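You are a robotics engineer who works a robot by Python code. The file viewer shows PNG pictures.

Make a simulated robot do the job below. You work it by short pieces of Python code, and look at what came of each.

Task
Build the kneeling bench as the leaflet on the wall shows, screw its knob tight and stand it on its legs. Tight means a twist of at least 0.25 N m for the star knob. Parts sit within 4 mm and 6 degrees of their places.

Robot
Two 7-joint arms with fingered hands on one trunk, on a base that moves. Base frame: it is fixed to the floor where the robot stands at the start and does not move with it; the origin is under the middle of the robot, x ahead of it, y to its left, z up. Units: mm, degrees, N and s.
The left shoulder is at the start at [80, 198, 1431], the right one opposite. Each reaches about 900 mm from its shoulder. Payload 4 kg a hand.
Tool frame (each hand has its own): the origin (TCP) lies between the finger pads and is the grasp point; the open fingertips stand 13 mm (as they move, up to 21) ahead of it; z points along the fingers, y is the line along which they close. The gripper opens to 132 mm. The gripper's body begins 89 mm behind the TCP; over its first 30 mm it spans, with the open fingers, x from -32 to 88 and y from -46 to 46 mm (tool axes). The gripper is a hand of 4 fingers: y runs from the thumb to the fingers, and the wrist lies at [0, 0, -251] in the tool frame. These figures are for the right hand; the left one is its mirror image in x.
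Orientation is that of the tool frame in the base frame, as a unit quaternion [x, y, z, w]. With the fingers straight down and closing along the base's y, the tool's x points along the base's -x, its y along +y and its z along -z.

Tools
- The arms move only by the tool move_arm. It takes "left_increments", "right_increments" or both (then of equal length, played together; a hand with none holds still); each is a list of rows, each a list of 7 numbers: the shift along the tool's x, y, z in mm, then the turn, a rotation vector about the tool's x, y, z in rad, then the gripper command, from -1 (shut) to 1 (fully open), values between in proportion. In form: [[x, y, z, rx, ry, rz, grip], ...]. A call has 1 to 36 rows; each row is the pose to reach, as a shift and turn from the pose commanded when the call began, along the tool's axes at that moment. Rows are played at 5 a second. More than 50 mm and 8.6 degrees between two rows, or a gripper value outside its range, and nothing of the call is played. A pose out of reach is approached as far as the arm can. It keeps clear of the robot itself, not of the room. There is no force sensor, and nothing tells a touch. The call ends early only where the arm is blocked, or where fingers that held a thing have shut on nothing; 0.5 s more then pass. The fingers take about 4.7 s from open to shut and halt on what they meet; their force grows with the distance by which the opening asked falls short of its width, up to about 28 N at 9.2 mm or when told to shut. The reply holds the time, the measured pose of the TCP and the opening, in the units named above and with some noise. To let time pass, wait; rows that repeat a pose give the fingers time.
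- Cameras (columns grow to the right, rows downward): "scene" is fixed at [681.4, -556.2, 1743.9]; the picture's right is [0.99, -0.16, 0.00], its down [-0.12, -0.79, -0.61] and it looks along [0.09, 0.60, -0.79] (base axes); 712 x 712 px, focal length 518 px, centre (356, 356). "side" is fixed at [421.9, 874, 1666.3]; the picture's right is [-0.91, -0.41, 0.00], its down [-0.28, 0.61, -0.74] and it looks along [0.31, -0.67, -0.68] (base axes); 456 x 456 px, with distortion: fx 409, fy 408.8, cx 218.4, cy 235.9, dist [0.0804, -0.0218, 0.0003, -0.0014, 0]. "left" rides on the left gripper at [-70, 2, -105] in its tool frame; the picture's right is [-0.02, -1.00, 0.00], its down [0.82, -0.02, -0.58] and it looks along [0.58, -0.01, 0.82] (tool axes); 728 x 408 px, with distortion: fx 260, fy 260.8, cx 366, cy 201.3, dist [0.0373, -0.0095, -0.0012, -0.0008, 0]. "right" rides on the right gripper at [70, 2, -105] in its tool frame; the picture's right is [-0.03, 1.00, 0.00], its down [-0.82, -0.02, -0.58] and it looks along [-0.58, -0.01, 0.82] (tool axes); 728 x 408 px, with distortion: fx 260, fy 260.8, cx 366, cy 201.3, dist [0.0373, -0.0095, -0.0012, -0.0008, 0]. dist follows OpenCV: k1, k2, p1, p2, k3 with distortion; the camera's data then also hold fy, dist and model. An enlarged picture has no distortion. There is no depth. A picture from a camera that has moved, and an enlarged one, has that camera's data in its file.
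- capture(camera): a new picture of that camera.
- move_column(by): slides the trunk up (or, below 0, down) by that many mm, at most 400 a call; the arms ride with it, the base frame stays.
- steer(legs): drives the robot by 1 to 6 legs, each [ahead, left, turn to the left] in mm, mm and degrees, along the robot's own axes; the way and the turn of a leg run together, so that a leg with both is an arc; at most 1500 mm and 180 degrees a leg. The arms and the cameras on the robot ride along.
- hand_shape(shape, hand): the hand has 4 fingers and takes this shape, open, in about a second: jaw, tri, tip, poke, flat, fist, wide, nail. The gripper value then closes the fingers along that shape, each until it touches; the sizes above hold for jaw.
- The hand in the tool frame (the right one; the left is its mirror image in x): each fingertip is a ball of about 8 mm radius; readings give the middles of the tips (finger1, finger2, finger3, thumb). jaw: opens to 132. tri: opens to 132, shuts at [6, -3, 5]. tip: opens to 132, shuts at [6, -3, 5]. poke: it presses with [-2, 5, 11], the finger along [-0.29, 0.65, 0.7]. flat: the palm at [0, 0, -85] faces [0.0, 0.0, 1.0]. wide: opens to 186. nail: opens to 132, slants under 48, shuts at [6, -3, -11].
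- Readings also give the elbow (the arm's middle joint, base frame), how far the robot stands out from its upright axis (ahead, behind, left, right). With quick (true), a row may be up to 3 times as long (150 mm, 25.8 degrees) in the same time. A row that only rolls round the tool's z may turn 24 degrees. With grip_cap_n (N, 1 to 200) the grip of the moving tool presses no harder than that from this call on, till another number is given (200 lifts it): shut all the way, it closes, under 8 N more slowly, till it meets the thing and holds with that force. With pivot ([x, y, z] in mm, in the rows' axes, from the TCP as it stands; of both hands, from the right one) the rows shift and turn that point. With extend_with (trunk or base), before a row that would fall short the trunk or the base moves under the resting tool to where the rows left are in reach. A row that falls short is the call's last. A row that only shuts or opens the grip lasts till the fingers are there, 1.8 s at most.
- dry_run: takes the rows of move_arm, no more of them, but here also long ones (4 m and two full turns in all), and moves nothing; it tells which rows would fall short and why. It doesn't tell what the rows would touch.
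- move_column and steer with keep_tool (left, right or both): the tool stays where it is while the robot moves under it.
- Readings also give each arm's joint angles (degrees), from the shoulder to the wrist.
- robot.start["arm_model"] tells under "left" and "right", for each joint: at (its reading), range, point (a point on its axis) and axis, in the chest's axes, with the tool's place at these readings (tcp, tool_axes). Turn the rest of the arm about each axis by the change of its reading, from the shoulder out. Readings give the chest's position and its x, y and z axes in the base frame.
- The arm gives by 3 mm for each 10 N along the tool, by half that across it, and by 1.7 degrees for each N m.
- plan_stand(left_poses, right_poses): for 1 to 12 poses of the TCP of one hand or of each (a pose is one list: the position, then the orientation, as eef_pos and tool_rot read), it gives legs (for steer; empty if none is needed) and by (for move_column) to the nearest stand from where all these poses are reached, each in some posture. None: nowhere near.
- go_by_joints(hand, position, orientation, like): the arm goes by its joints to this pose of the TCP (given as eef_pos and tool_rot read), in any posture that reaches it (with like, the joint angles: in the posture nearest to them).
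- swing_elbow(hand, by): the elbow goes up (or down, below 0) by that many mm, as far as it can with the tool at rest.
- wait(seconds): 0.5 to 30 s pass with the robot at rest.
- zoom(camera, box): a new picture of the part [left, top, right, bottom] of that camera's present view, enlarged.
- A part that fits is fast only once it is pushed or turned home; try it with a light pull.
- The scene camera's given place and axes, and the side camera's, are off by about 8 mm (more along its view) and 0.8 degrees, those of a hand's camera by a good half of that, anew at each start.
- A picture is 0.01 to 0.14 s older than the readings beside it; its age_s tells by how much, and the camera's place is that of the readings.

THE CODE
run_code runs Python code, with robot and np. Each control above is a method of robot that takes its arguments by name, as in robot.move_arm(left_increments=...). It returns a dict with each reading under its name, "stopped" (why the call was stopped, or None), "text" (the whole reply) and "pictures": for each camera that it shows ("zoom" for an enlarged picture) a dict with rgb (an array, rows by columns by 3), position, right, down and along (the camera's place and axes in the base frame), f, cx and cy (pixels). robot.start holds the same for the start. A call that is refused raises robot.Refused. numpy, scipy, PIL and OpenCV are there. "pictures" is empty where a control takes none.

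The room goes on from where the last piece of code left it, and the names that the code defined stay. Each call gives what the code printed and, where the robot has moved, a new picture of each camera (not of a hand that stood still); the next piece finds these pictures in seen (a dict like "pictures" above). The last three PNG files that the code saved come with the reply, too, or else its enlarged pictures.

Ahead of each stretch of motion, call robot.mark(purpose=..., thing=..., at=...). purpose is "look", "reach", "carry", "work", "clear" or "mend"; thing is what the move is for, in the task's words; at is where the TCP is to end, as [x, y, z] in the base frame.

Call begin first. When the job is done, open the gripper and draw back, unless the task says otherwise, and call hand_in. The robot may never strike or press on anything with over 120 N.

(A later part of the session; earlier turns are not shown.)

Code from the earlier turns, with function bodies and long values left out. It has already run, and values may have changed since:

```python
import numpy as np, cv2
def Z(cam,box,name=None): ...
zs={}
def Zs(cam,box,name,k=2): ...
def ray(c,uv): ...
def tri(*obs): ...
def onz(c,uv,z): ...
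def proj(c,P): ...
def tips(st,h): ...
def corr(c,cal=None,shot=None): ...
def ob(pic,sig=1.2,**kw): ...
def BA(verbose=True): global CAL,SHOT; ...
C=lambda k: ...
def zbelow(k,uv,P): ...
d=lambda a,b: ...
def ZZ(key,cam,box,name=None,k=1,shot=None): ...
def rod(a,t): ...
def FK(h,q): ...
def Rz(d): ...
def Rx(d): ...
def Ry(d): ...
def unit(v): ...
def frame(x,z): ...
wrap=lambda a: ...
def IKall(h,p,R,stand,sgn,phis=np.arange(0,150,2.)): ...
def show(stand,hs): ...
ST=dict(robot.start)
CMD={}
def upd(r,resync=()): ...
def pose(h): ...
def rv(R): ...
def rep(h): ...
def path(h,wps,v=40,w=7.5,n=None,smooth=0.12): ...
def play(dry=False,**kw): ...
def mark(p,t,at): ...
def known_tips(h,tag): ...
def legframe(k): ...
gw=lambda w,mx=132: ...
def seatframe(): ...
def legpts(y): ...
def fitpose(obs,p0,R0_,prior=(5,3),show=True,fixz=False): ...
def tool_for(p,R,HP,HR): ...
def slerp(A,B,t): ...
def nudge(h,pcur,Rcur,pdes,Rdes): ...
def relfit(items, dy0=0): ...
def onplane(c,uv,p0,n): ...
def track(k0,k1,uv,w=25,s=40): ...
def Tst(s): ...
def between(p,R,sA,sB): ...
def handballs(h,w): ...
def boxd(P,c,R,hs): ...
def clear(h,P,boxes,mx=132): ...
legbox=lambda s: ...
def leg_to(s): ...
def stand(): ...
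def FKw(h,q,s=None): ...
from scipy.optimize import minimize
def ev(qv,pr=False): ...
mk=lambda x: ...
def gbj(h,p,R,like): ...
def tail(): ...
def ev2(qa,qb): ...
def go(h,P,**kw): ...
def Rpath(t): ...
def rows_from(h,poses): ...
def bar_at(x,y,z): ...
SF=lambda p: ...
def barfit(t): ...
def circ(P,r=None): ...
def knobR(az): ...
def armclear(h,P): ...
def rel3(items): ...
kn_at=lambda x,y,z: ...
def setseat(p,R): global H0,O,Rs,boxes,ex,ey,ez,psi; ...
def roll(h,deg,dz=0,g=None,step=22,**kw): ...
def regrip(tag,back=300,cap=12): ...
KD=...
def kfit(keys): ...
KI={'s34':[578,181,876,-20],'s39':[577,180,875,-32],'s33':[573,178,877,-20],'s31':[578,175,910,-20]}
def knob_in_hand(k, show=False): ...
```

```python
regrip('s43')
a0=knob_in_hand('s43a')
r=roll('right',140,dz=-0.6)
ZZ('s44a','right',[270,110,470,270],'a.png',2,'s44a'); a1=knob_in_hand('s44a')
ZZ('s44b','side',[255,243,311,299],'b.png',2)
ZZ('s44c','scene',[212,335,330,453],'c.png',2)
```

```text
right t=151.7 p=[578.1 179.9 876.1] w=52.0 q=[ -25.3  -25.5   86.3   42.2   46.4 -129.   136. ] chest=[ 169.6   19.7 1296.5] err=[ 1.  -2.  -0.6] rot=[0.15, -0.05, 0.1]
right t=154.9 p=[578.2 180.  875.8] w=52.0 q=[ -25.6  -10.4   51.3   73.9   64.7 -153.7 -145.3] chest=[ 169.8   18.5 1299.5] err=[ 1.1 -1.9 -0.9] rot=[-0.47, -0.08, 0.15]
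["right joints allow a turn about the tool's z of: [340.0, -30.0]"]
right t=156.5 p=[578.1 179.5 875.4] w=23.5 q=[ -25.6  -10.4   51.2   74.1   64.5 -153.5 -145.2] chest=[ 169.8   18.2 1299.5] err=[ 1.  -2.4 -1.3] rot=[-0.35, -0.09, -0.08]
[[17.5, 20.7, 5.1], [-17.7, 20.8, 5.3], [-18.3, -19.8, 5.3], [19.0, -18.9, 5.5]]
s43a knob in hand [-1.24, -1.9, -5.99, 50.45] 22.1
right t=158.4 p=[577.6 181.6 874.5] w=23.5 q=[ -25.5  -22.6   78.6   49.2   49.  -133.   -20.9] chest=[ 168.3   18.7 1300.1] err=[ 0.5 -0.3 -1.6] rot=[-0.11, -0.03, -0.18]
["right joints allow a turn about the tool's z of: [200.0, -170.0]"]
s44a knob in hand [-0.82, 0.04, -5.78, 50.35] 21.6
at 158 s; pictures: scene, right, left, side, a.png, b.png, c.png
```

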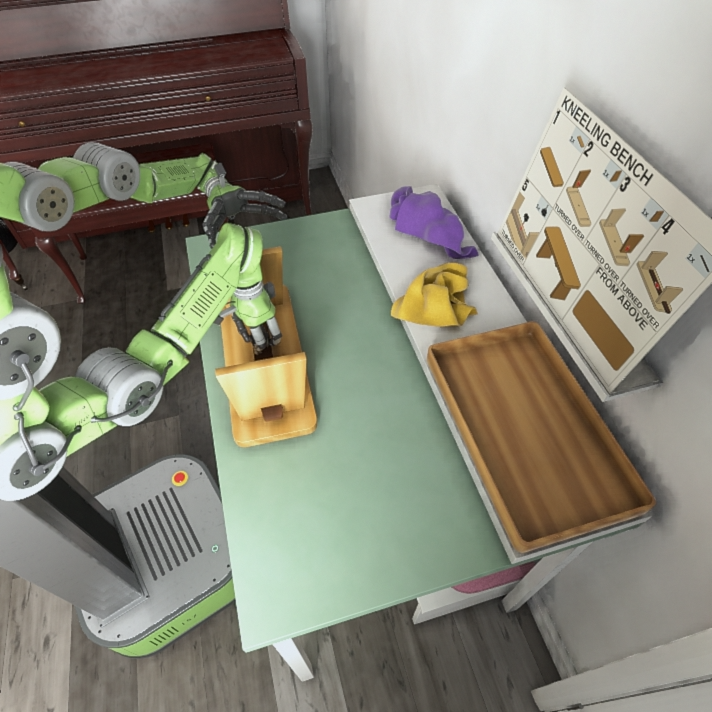

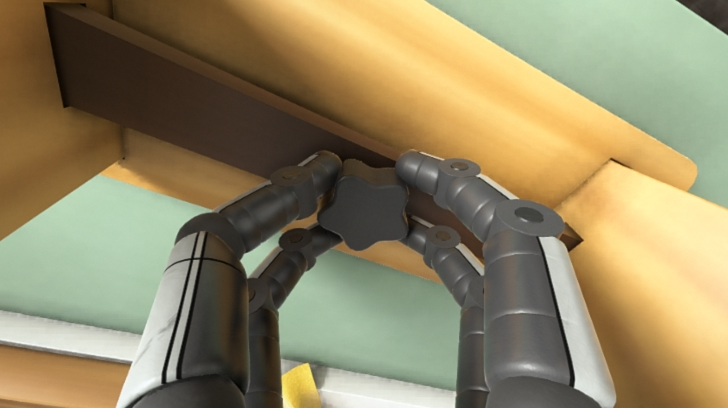

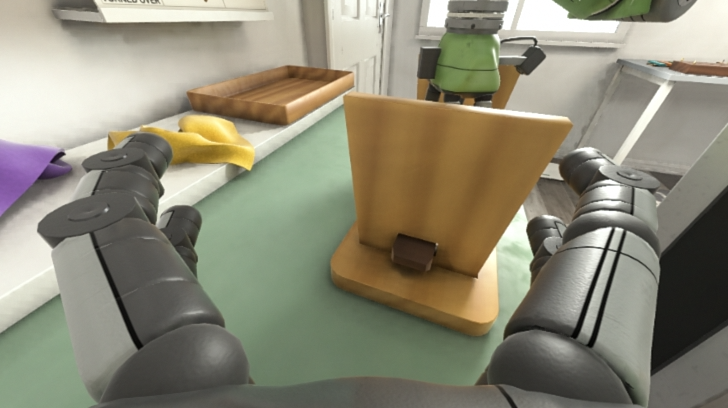

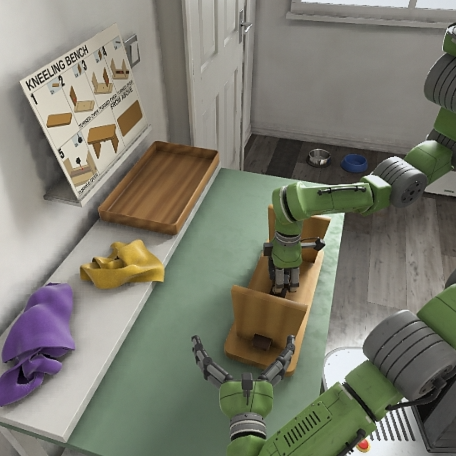

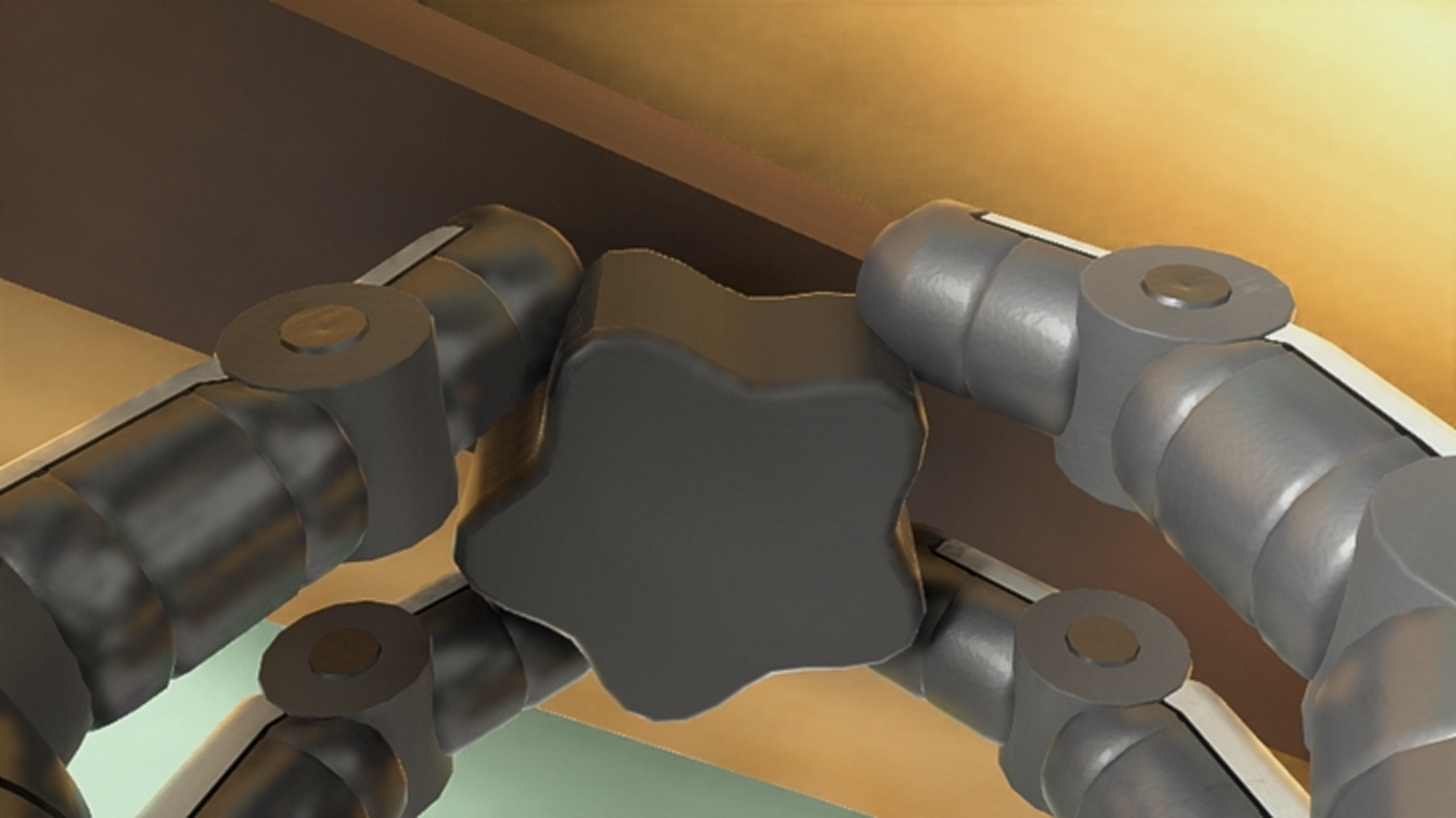

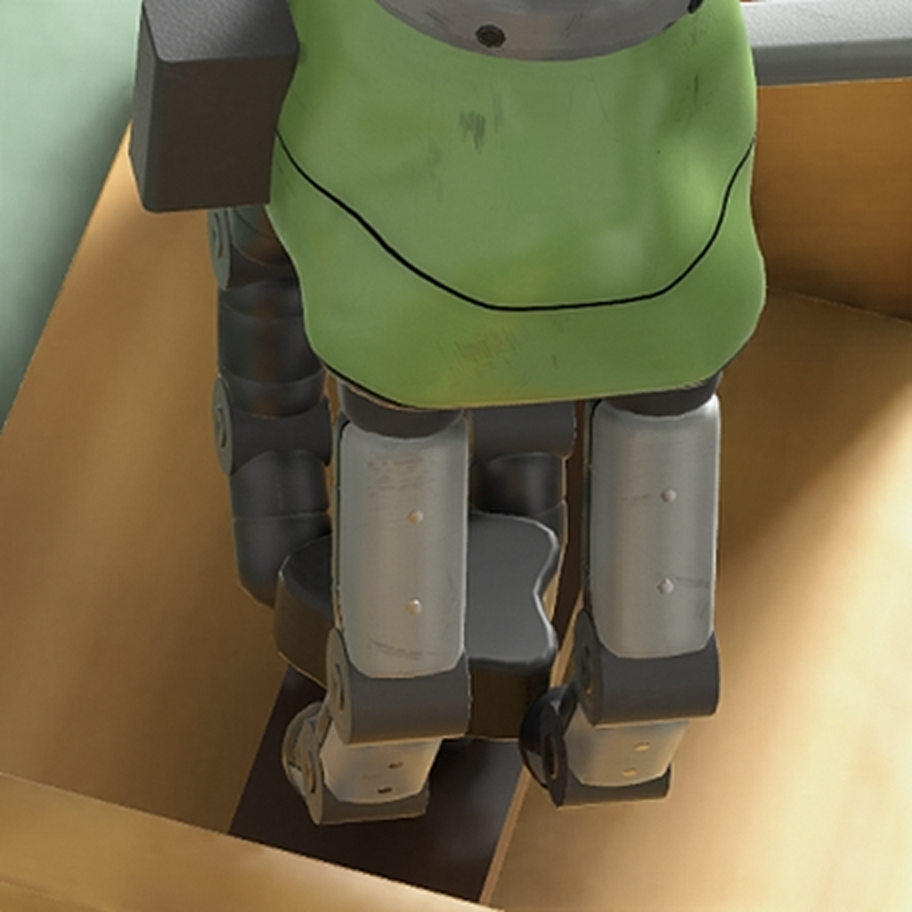

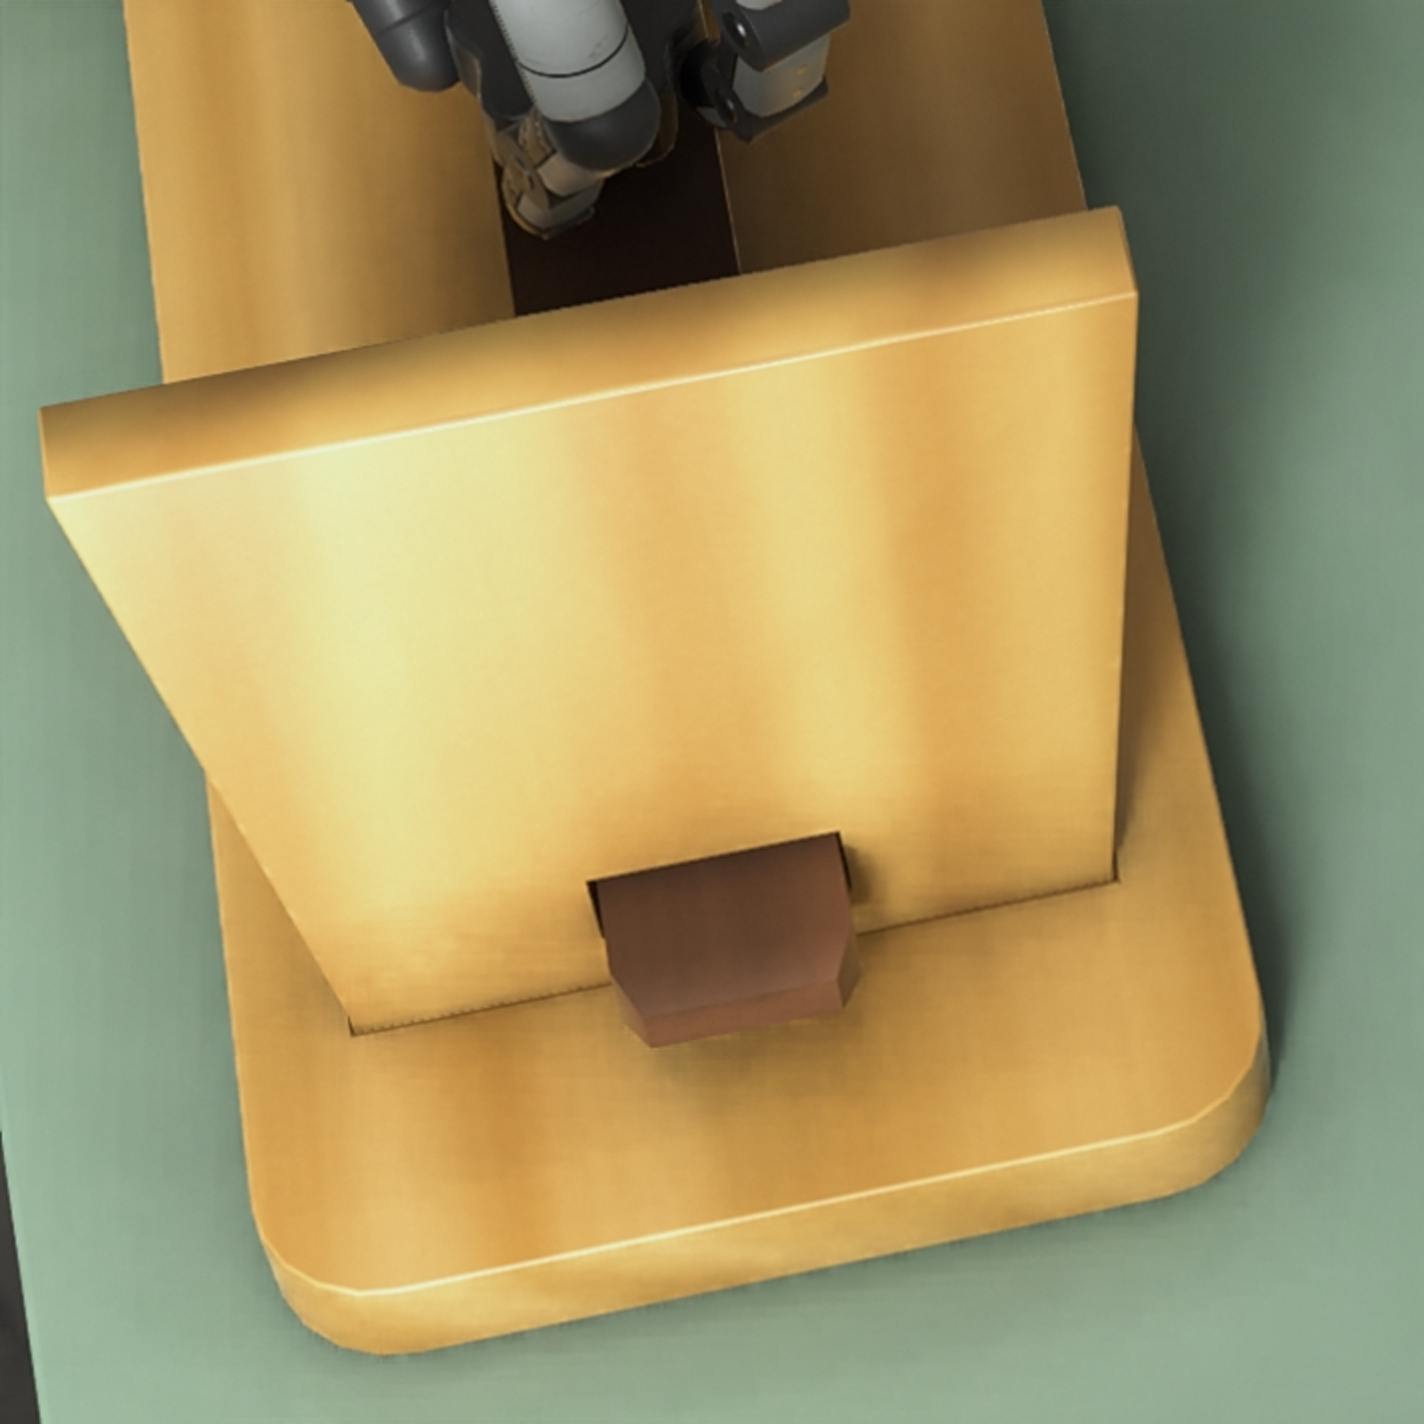

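```python
r=roll('right',160,dz=-0.65)
ZZ('s45a','right',[270,110,470,270],'a.png',2,'s45a'); a1=knob_in_hand('s45a')
ZZ('s45b','side',[255,243,311,299],'b.png',2)
ZZ('s45c','scene',[212,335,330,453],'c.png',2); print(ST['right_fingertips'])
```

```text
right t=160.7 p=[578.6 179.7 871.9] w=23.6 q=[ -25.4  -25.7   87.5   40.4   45.5 -127.8  135.6] chest=[ 169.4   18.9 1295.1] err=[ 1.5 -2.2 -3.6] rot=[-0.21, -0.1, -0.26]
["right joints allow a turn about the tool's z of: [40.0, -330.0]"]
s45a knob in hand [-0.14, -2.13, -7.24, 50.01] 22.0
[[17.5, 20.7, 5.1], [-17.7, 20.8, 5.3], [-17.6, -18.0, 3.9], [19.0, -18.9, 5.5]]
at 161 s; pictures: scene, right, left, side, a.png, b.png, c.png
```

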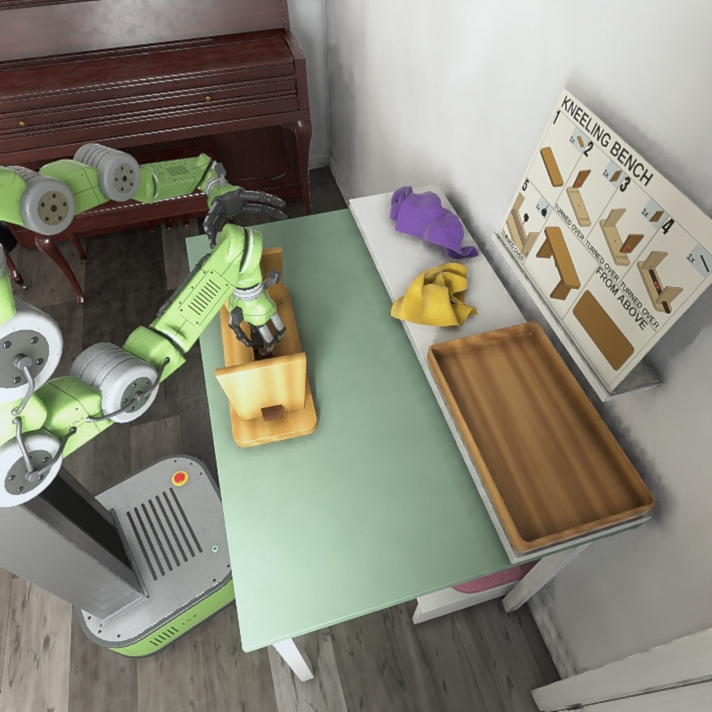

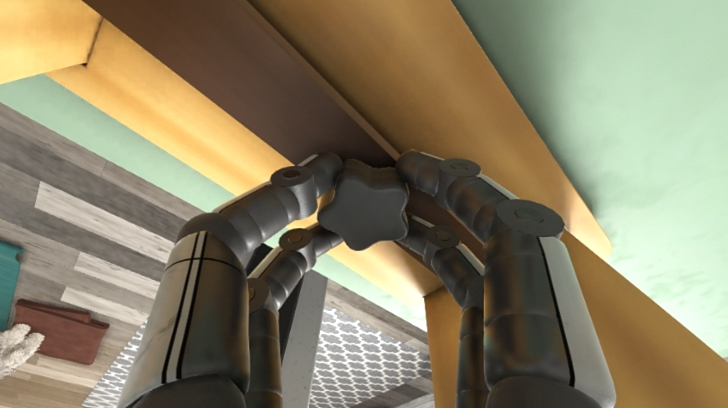

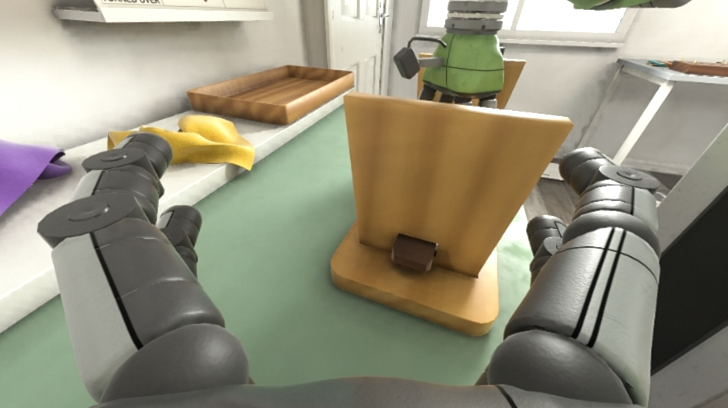

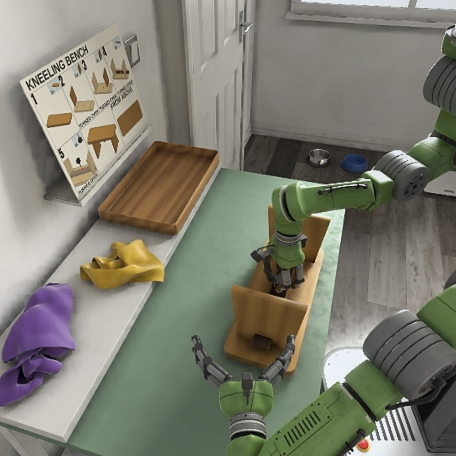

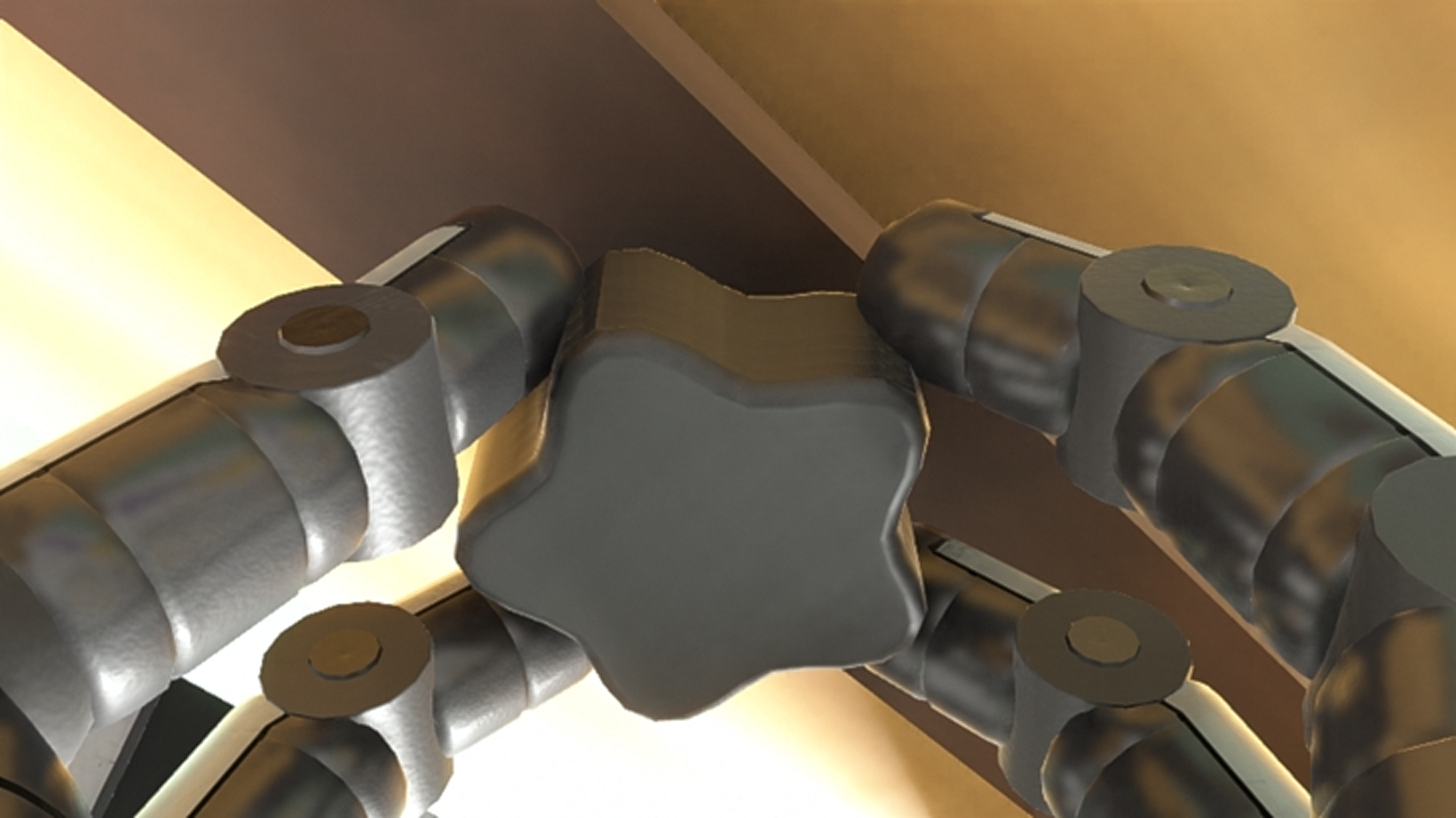

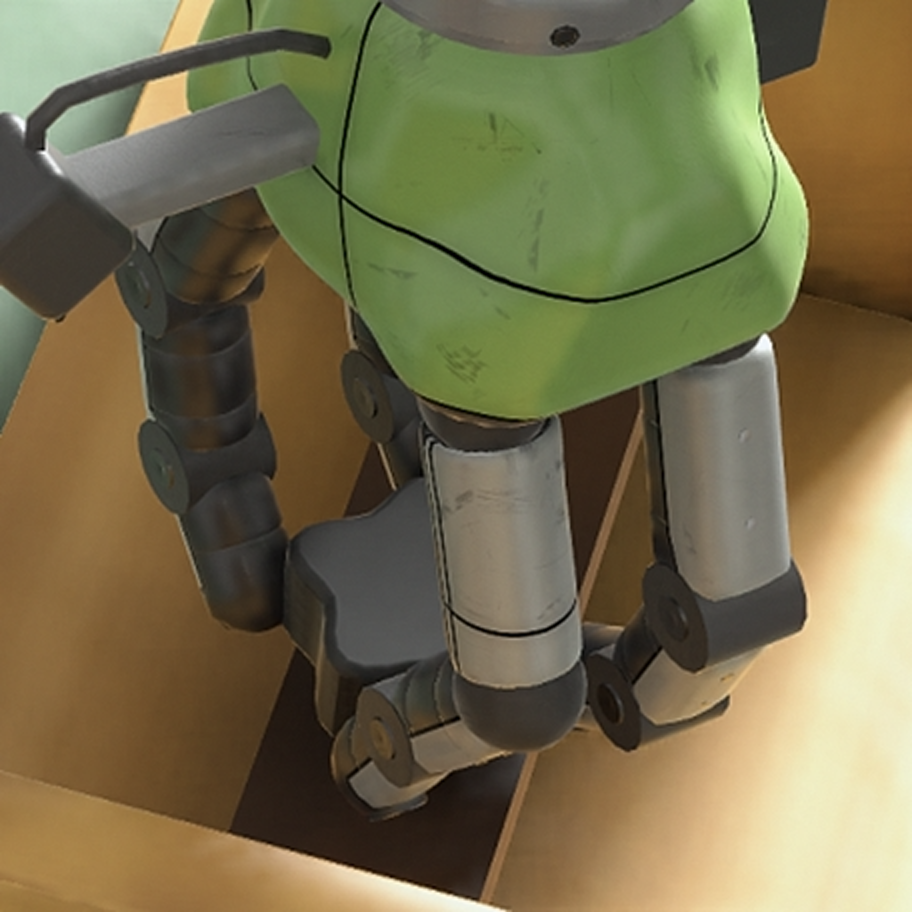

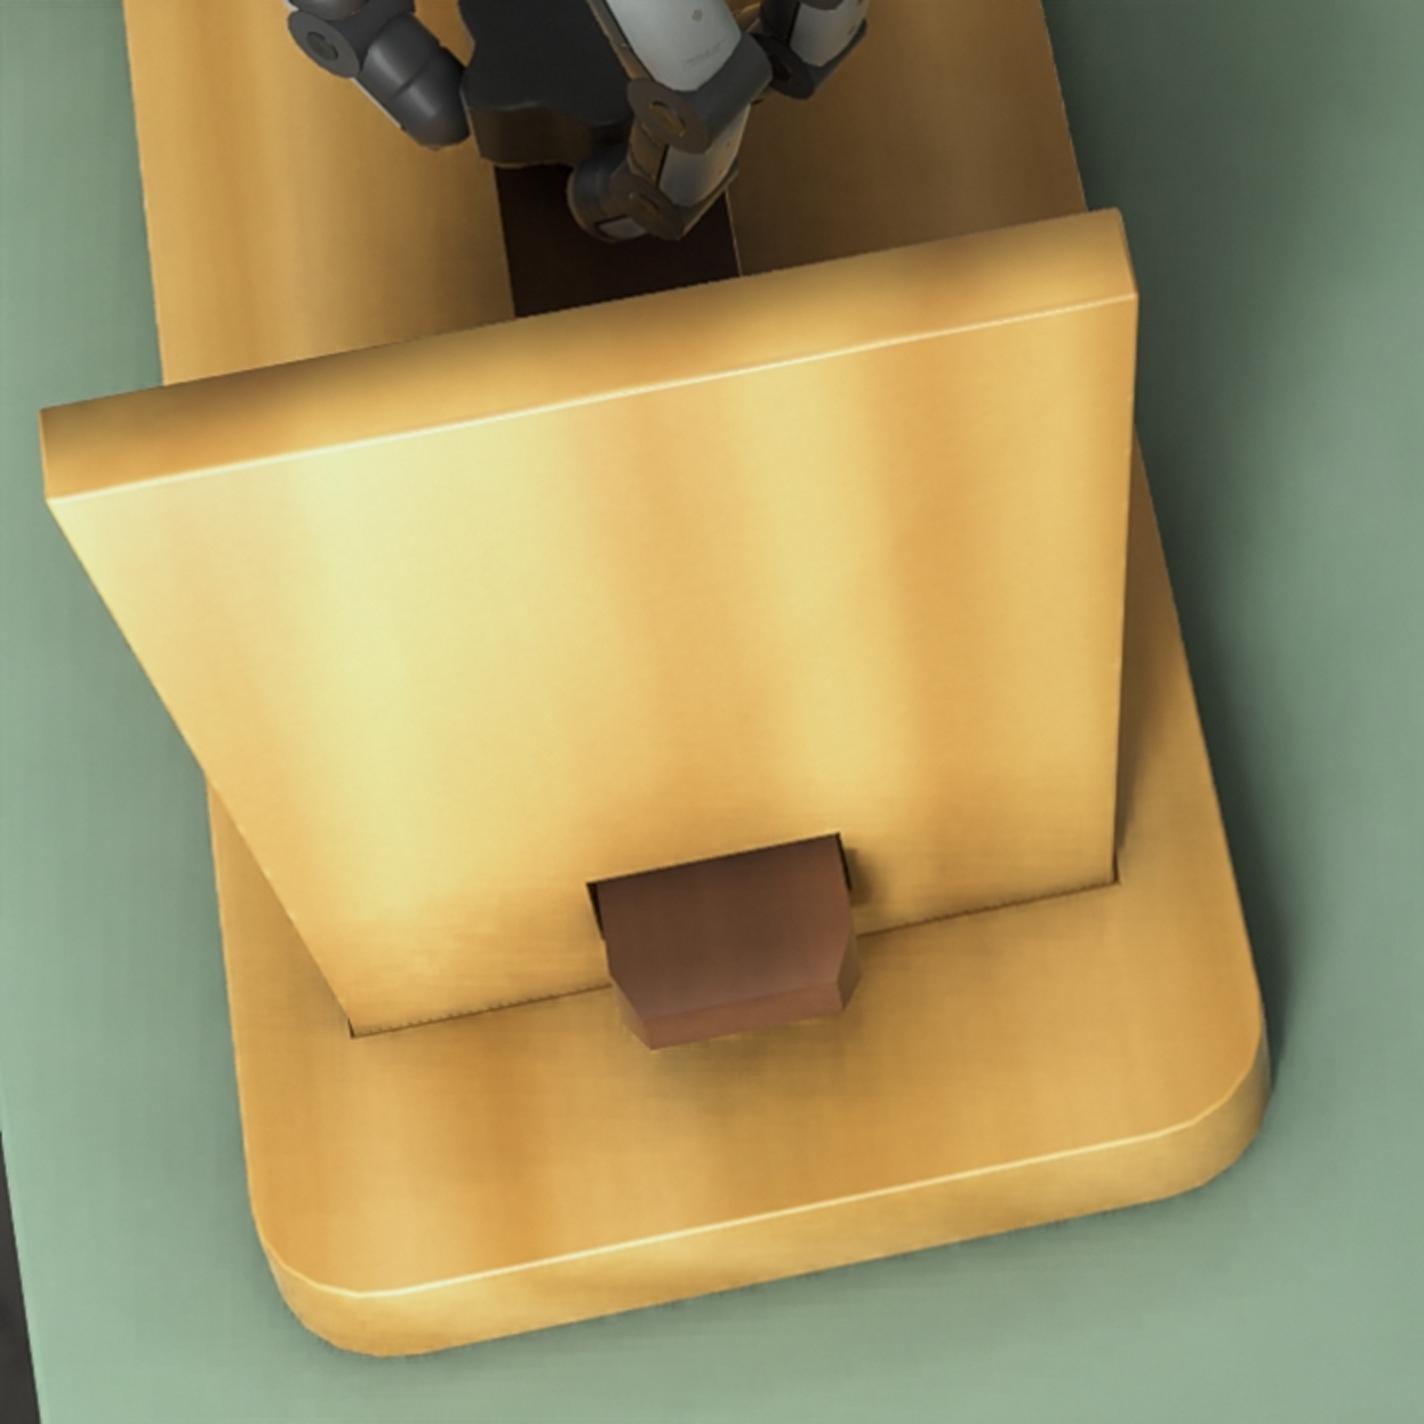

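```python
regrip('s46')
a0=knob_in_hand('s46a')
from PIL import Image
print([k for k in zs if k[:2] in('s3','s4')])
def strip(keys,name):
    ims=[zs[k]['rgb'] for k in keys]
    Image.fromarray(np.concatenate(ims,1)).save(name)
ims=[cv2.resize(zs[k]['rgb'],None,fx=1.5,fy=1.5,interpolation=cv2.INTER_CUBIC) for k in ('s41b','s43b','s46b')]
Image.fromarray(np.concatenate(ims,1)).save('b.png')
strip(['s41c','s43c','s46c'],'c.png')
```

```text
right t=162.0 p=[577.8 181.6 874.4] w=52.7 q=[ -25.4  -25.4   87.5   40.1   45.8 -128.1  135.7] chest=[ 169.4   18.6 1296.2] err=[ 0.7 -0.3 -1.1] rot=[-0.2, 0.16, 0.15]
right t=165.2 p=[577.8 181.8 874.6] w=52.3 q=[ -25.6   -9.7   50.    75.2   65.9 -155.  -144. ] chest=[ 168.4   19.1 1299.5] err=[ 0.7 -0.1 -0.9] rot=[-0.24, -0.1, 0.04]
["right joints allow a turn about the tool's z of: [340.0, -30.0]"]
right t=166.4 p=[578.  179.7 872.7] w=27.2 q=[ -25.5   -9.7   49.8   75.2   65.7 -154.8 -144. ] chest=[ 168.9   18.7 1299.4] err=[ 0.9 -2.2 -2.8] rot=[-0.34, 0.03, -0.31]
[[17.5, 19.1, 4.7], [-18.2, 20.8, 4.5], [-18.1, -20.4, 4.2], [18.9, -17.6, 3.9]]
s46a knob in hand [-1.62, -0.68, -7.66, 63.87] 20.3
['s3a', 's4a', 's30a', 's30b', 's31a', 's31b', 's31c', 's32a', 's32b', 's32c', 's33a', 's33b', 's33c', 's34a', 's34b', 's34c', 's35a', 's35b', 's36a', 's37a', 's37c', 's38a', 's38b', 's38c', 's39o', 's39b', 's39c', 's39a', 's40a', 's41o', 's41b', 's41c', 's41a', 's42a', 's42b', 's42c', 's43o', 's43b', 's43c', 's43a', 's44a', 's44b', 's44c', 's45a', 's45b', 's45c', 's46o', 's46b', 's46c', 's46a']
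at 166 s; pictures: scene, right, left, side, a.png
```

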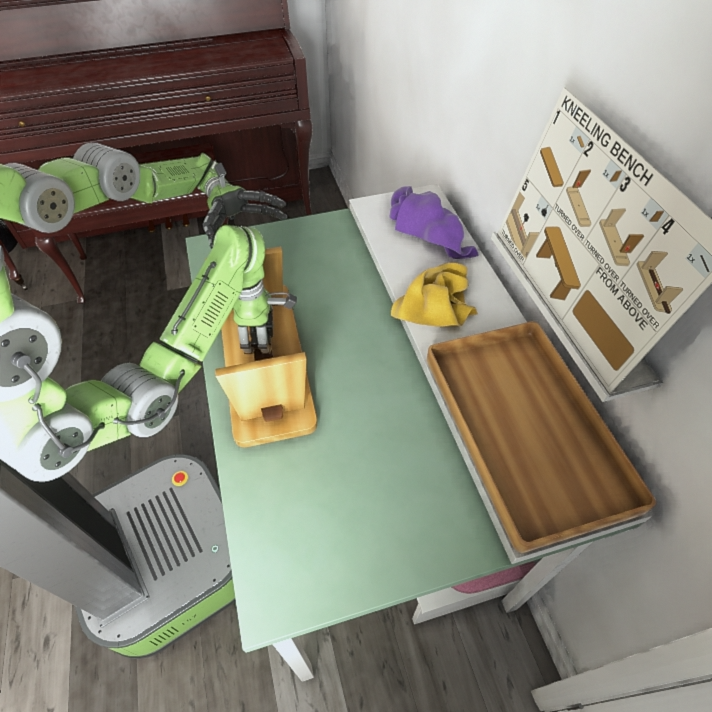

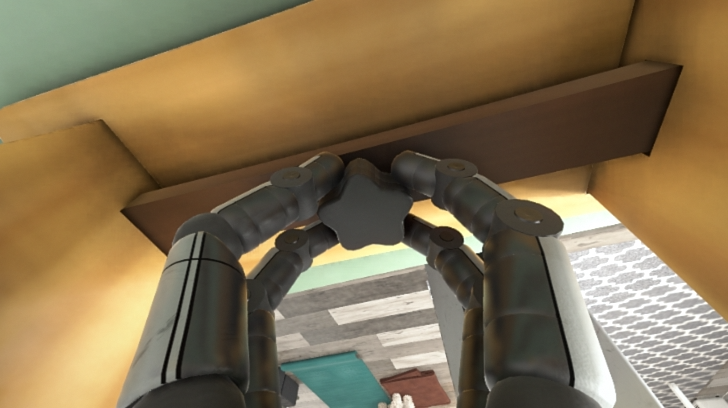

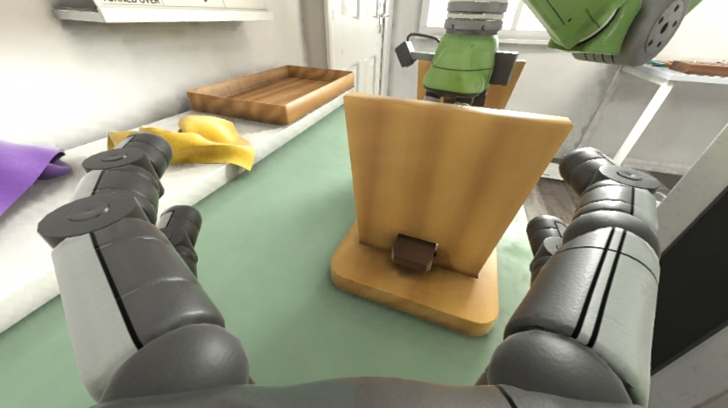

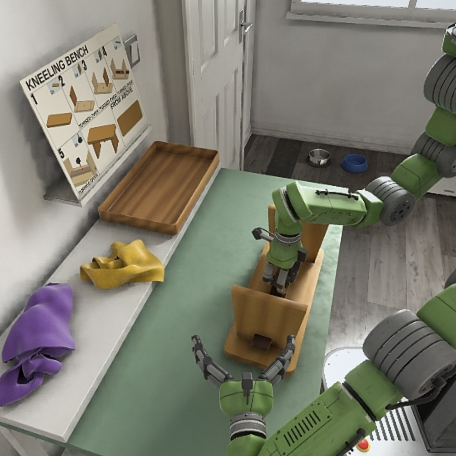

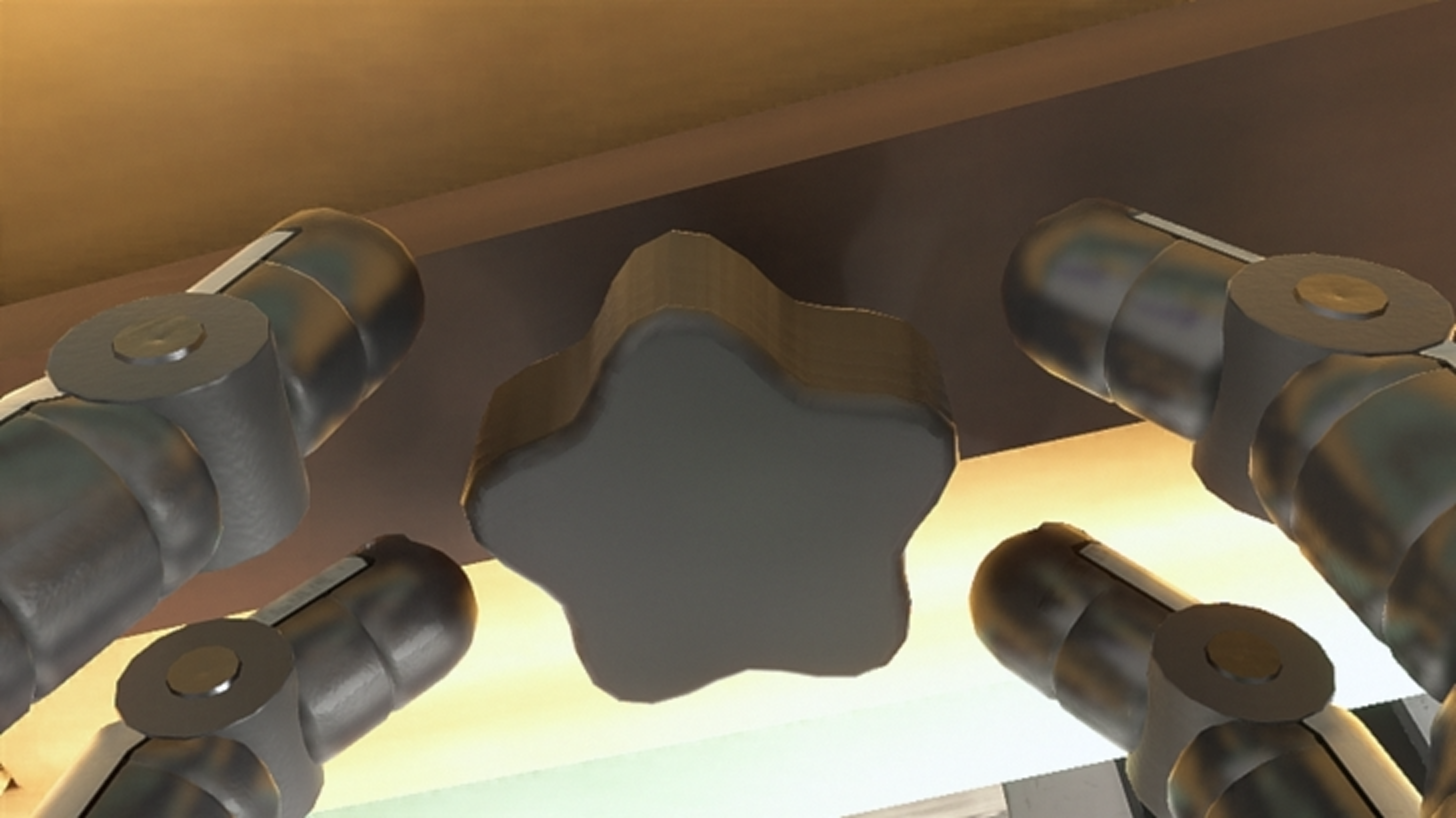

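```python
ims=[zs[k]['rgb'][200:456,100:380] for k in ('s39b','s41b','s43b','s46b')]
im=np.concatenate([np.concatenate(ims[:2],1),np.concatenate(ims[2:],1)],0)
im=(255*(im/255.)**0.6).astype(np.uint8)
Image.fromarray(cv2.resize(im,None,fx=2.5,fy=2.5,interpolation=cv2.INTER_CUBIC)).save('b.png')
ims=[zs[k]['rgb'][300:680,200:580] for k in ('s39c','s41c','s43c','s46c')]
im=np.concatenate([np.concatenate(ims[:2],1),np.concatenate(ims[2:],1)],0)
im=(255*(im/255.)**0.6).astype(np.uint8)
Image.fromarray(cv2.resize(im,None,fx=1.8,fy=1.8,interpolation=cv2.INTER_CUBIC)).save('c.png')
```

```text
at 166 s; pictures: b.png, c.png
```

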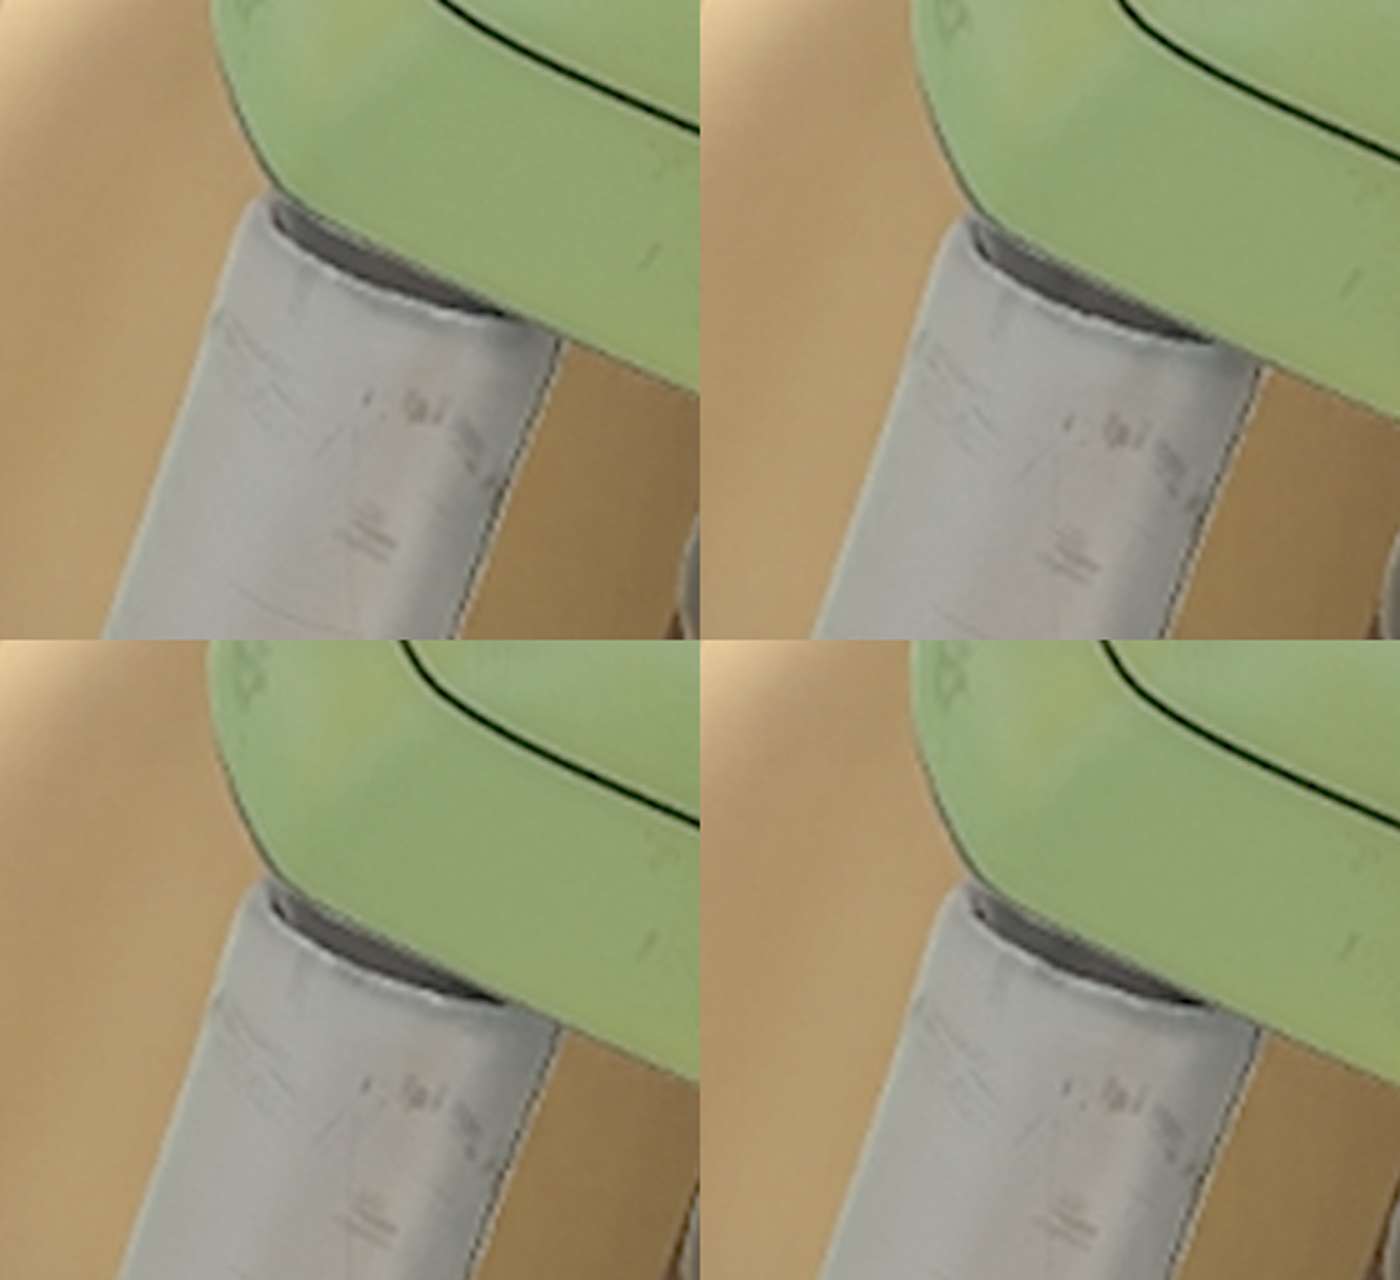

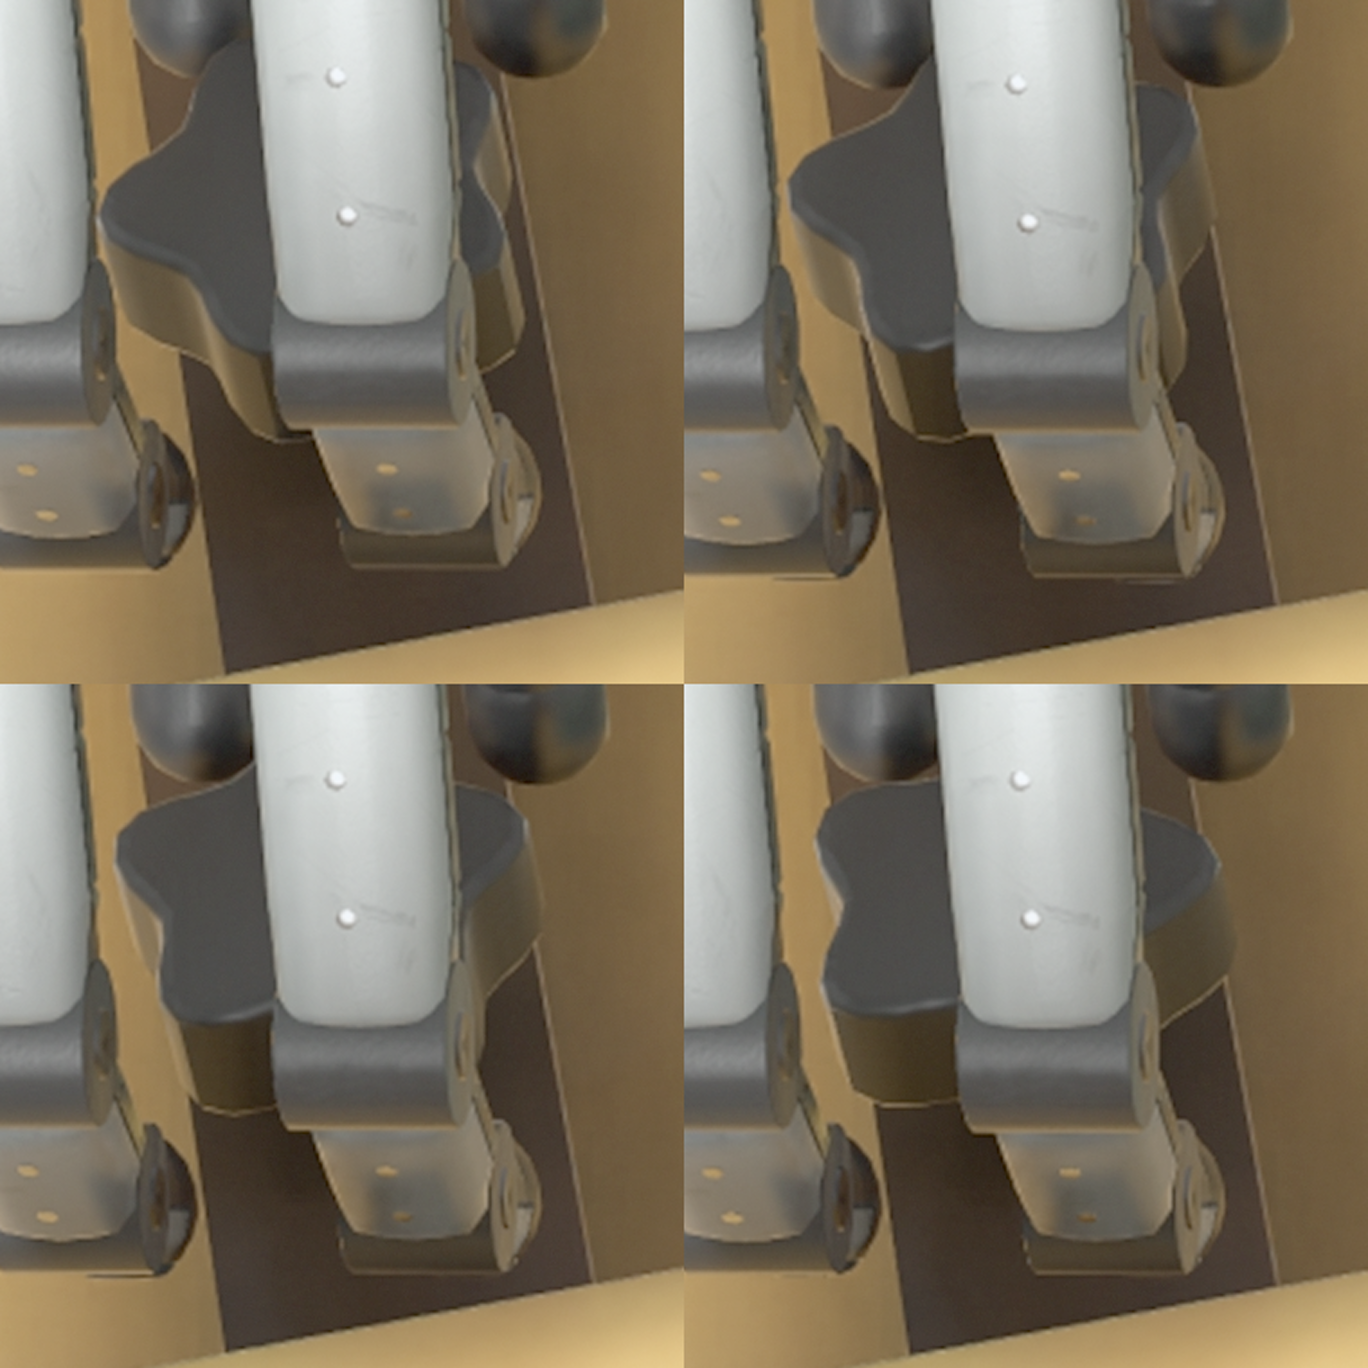

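```python
print(KD,KI)
for k,n in (('s46b','b.png'),('s46c','c.png')):
    im=(255*(zs[k]['rgb']/255.)**0.6).astype(np.uint8); print(im.shape)
    Image.fromarray(im).save(n)
```

```text
{'s34': [('s34b', 0, [(480, 474), (512, 497), (522, 535), (572, 570)]), ('s34b', 1, [(568, 668), (550, 683), (500, 705), (470, 743), (445, 751), (415, 745)]), ('s34c', 0, [(385, 326), (430, 314), (460, 328), (465, 372), (490, 402)]), ('s34c', 1, [(497, 472), (480, 485), (430, 504), (400, 532), (378, 537), (355, 528)])], 's39': [('s39b', 0, [(333, 488), (360, 473), (326, 540), (298, 568), (533, 503), (540, 552), (574, 585)]), ('s39b', 1, [(285, 668), (300, 682), (568, 685), (545, 697), (500, 708), (470, 732)]), ('s39c', 0, [(256, 410), (272, 392), (304, 368), (311, 345), (330, 325), (470, 340)]), ('s39c', 1, [(268, 478), (282, 488), (315, 502), (334, 530), (355, 545), (485, 503), (470, 512)])], 's33': [('s33b', 0, [(350, 488), (378, 477), (440, 483), (505, 465), (540, 485), (556, 525), (605, 563)]), ('s33b', 1, [(326, 676), (345, 695)]), ('s33c', 0, [(245, 414), (268, 392), (274, 350), (300, 335), (355, 342), (412, 328), (438, 345), (444, 390), (464, 413)]), ('s33c', 1, [(472, 490), (455, 503), (415, 515), (385, 543), (358, 553), (335, 546)])], 's31': [('s31b', 0, [(345, 325), (372, 313), (435, 319), (505, 301), (545, 320), (560, 362)]), ('s31b', 1, [(325, 515)]), ('s31c', 0, [(240, 316), (263, 292), (270, 248), (298, 232), (355, 240), (412, 227), (438, 245), (442, 290), (464, 316)]), ('s31c', 1, [(472, 392), (452, 405), (412, 417), (382, 445), (352, 454), (330, 447)])]} {'s34': [578, 181, 876, -20], 's39': [577, 180, 875, -32], 's33': [573, 178, 877, -20], 's31': [578, 175, 910, -20]}
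(912, 912, 3)
(712, 712, 3)
at 166 s; pictures: b.png, c.png
```

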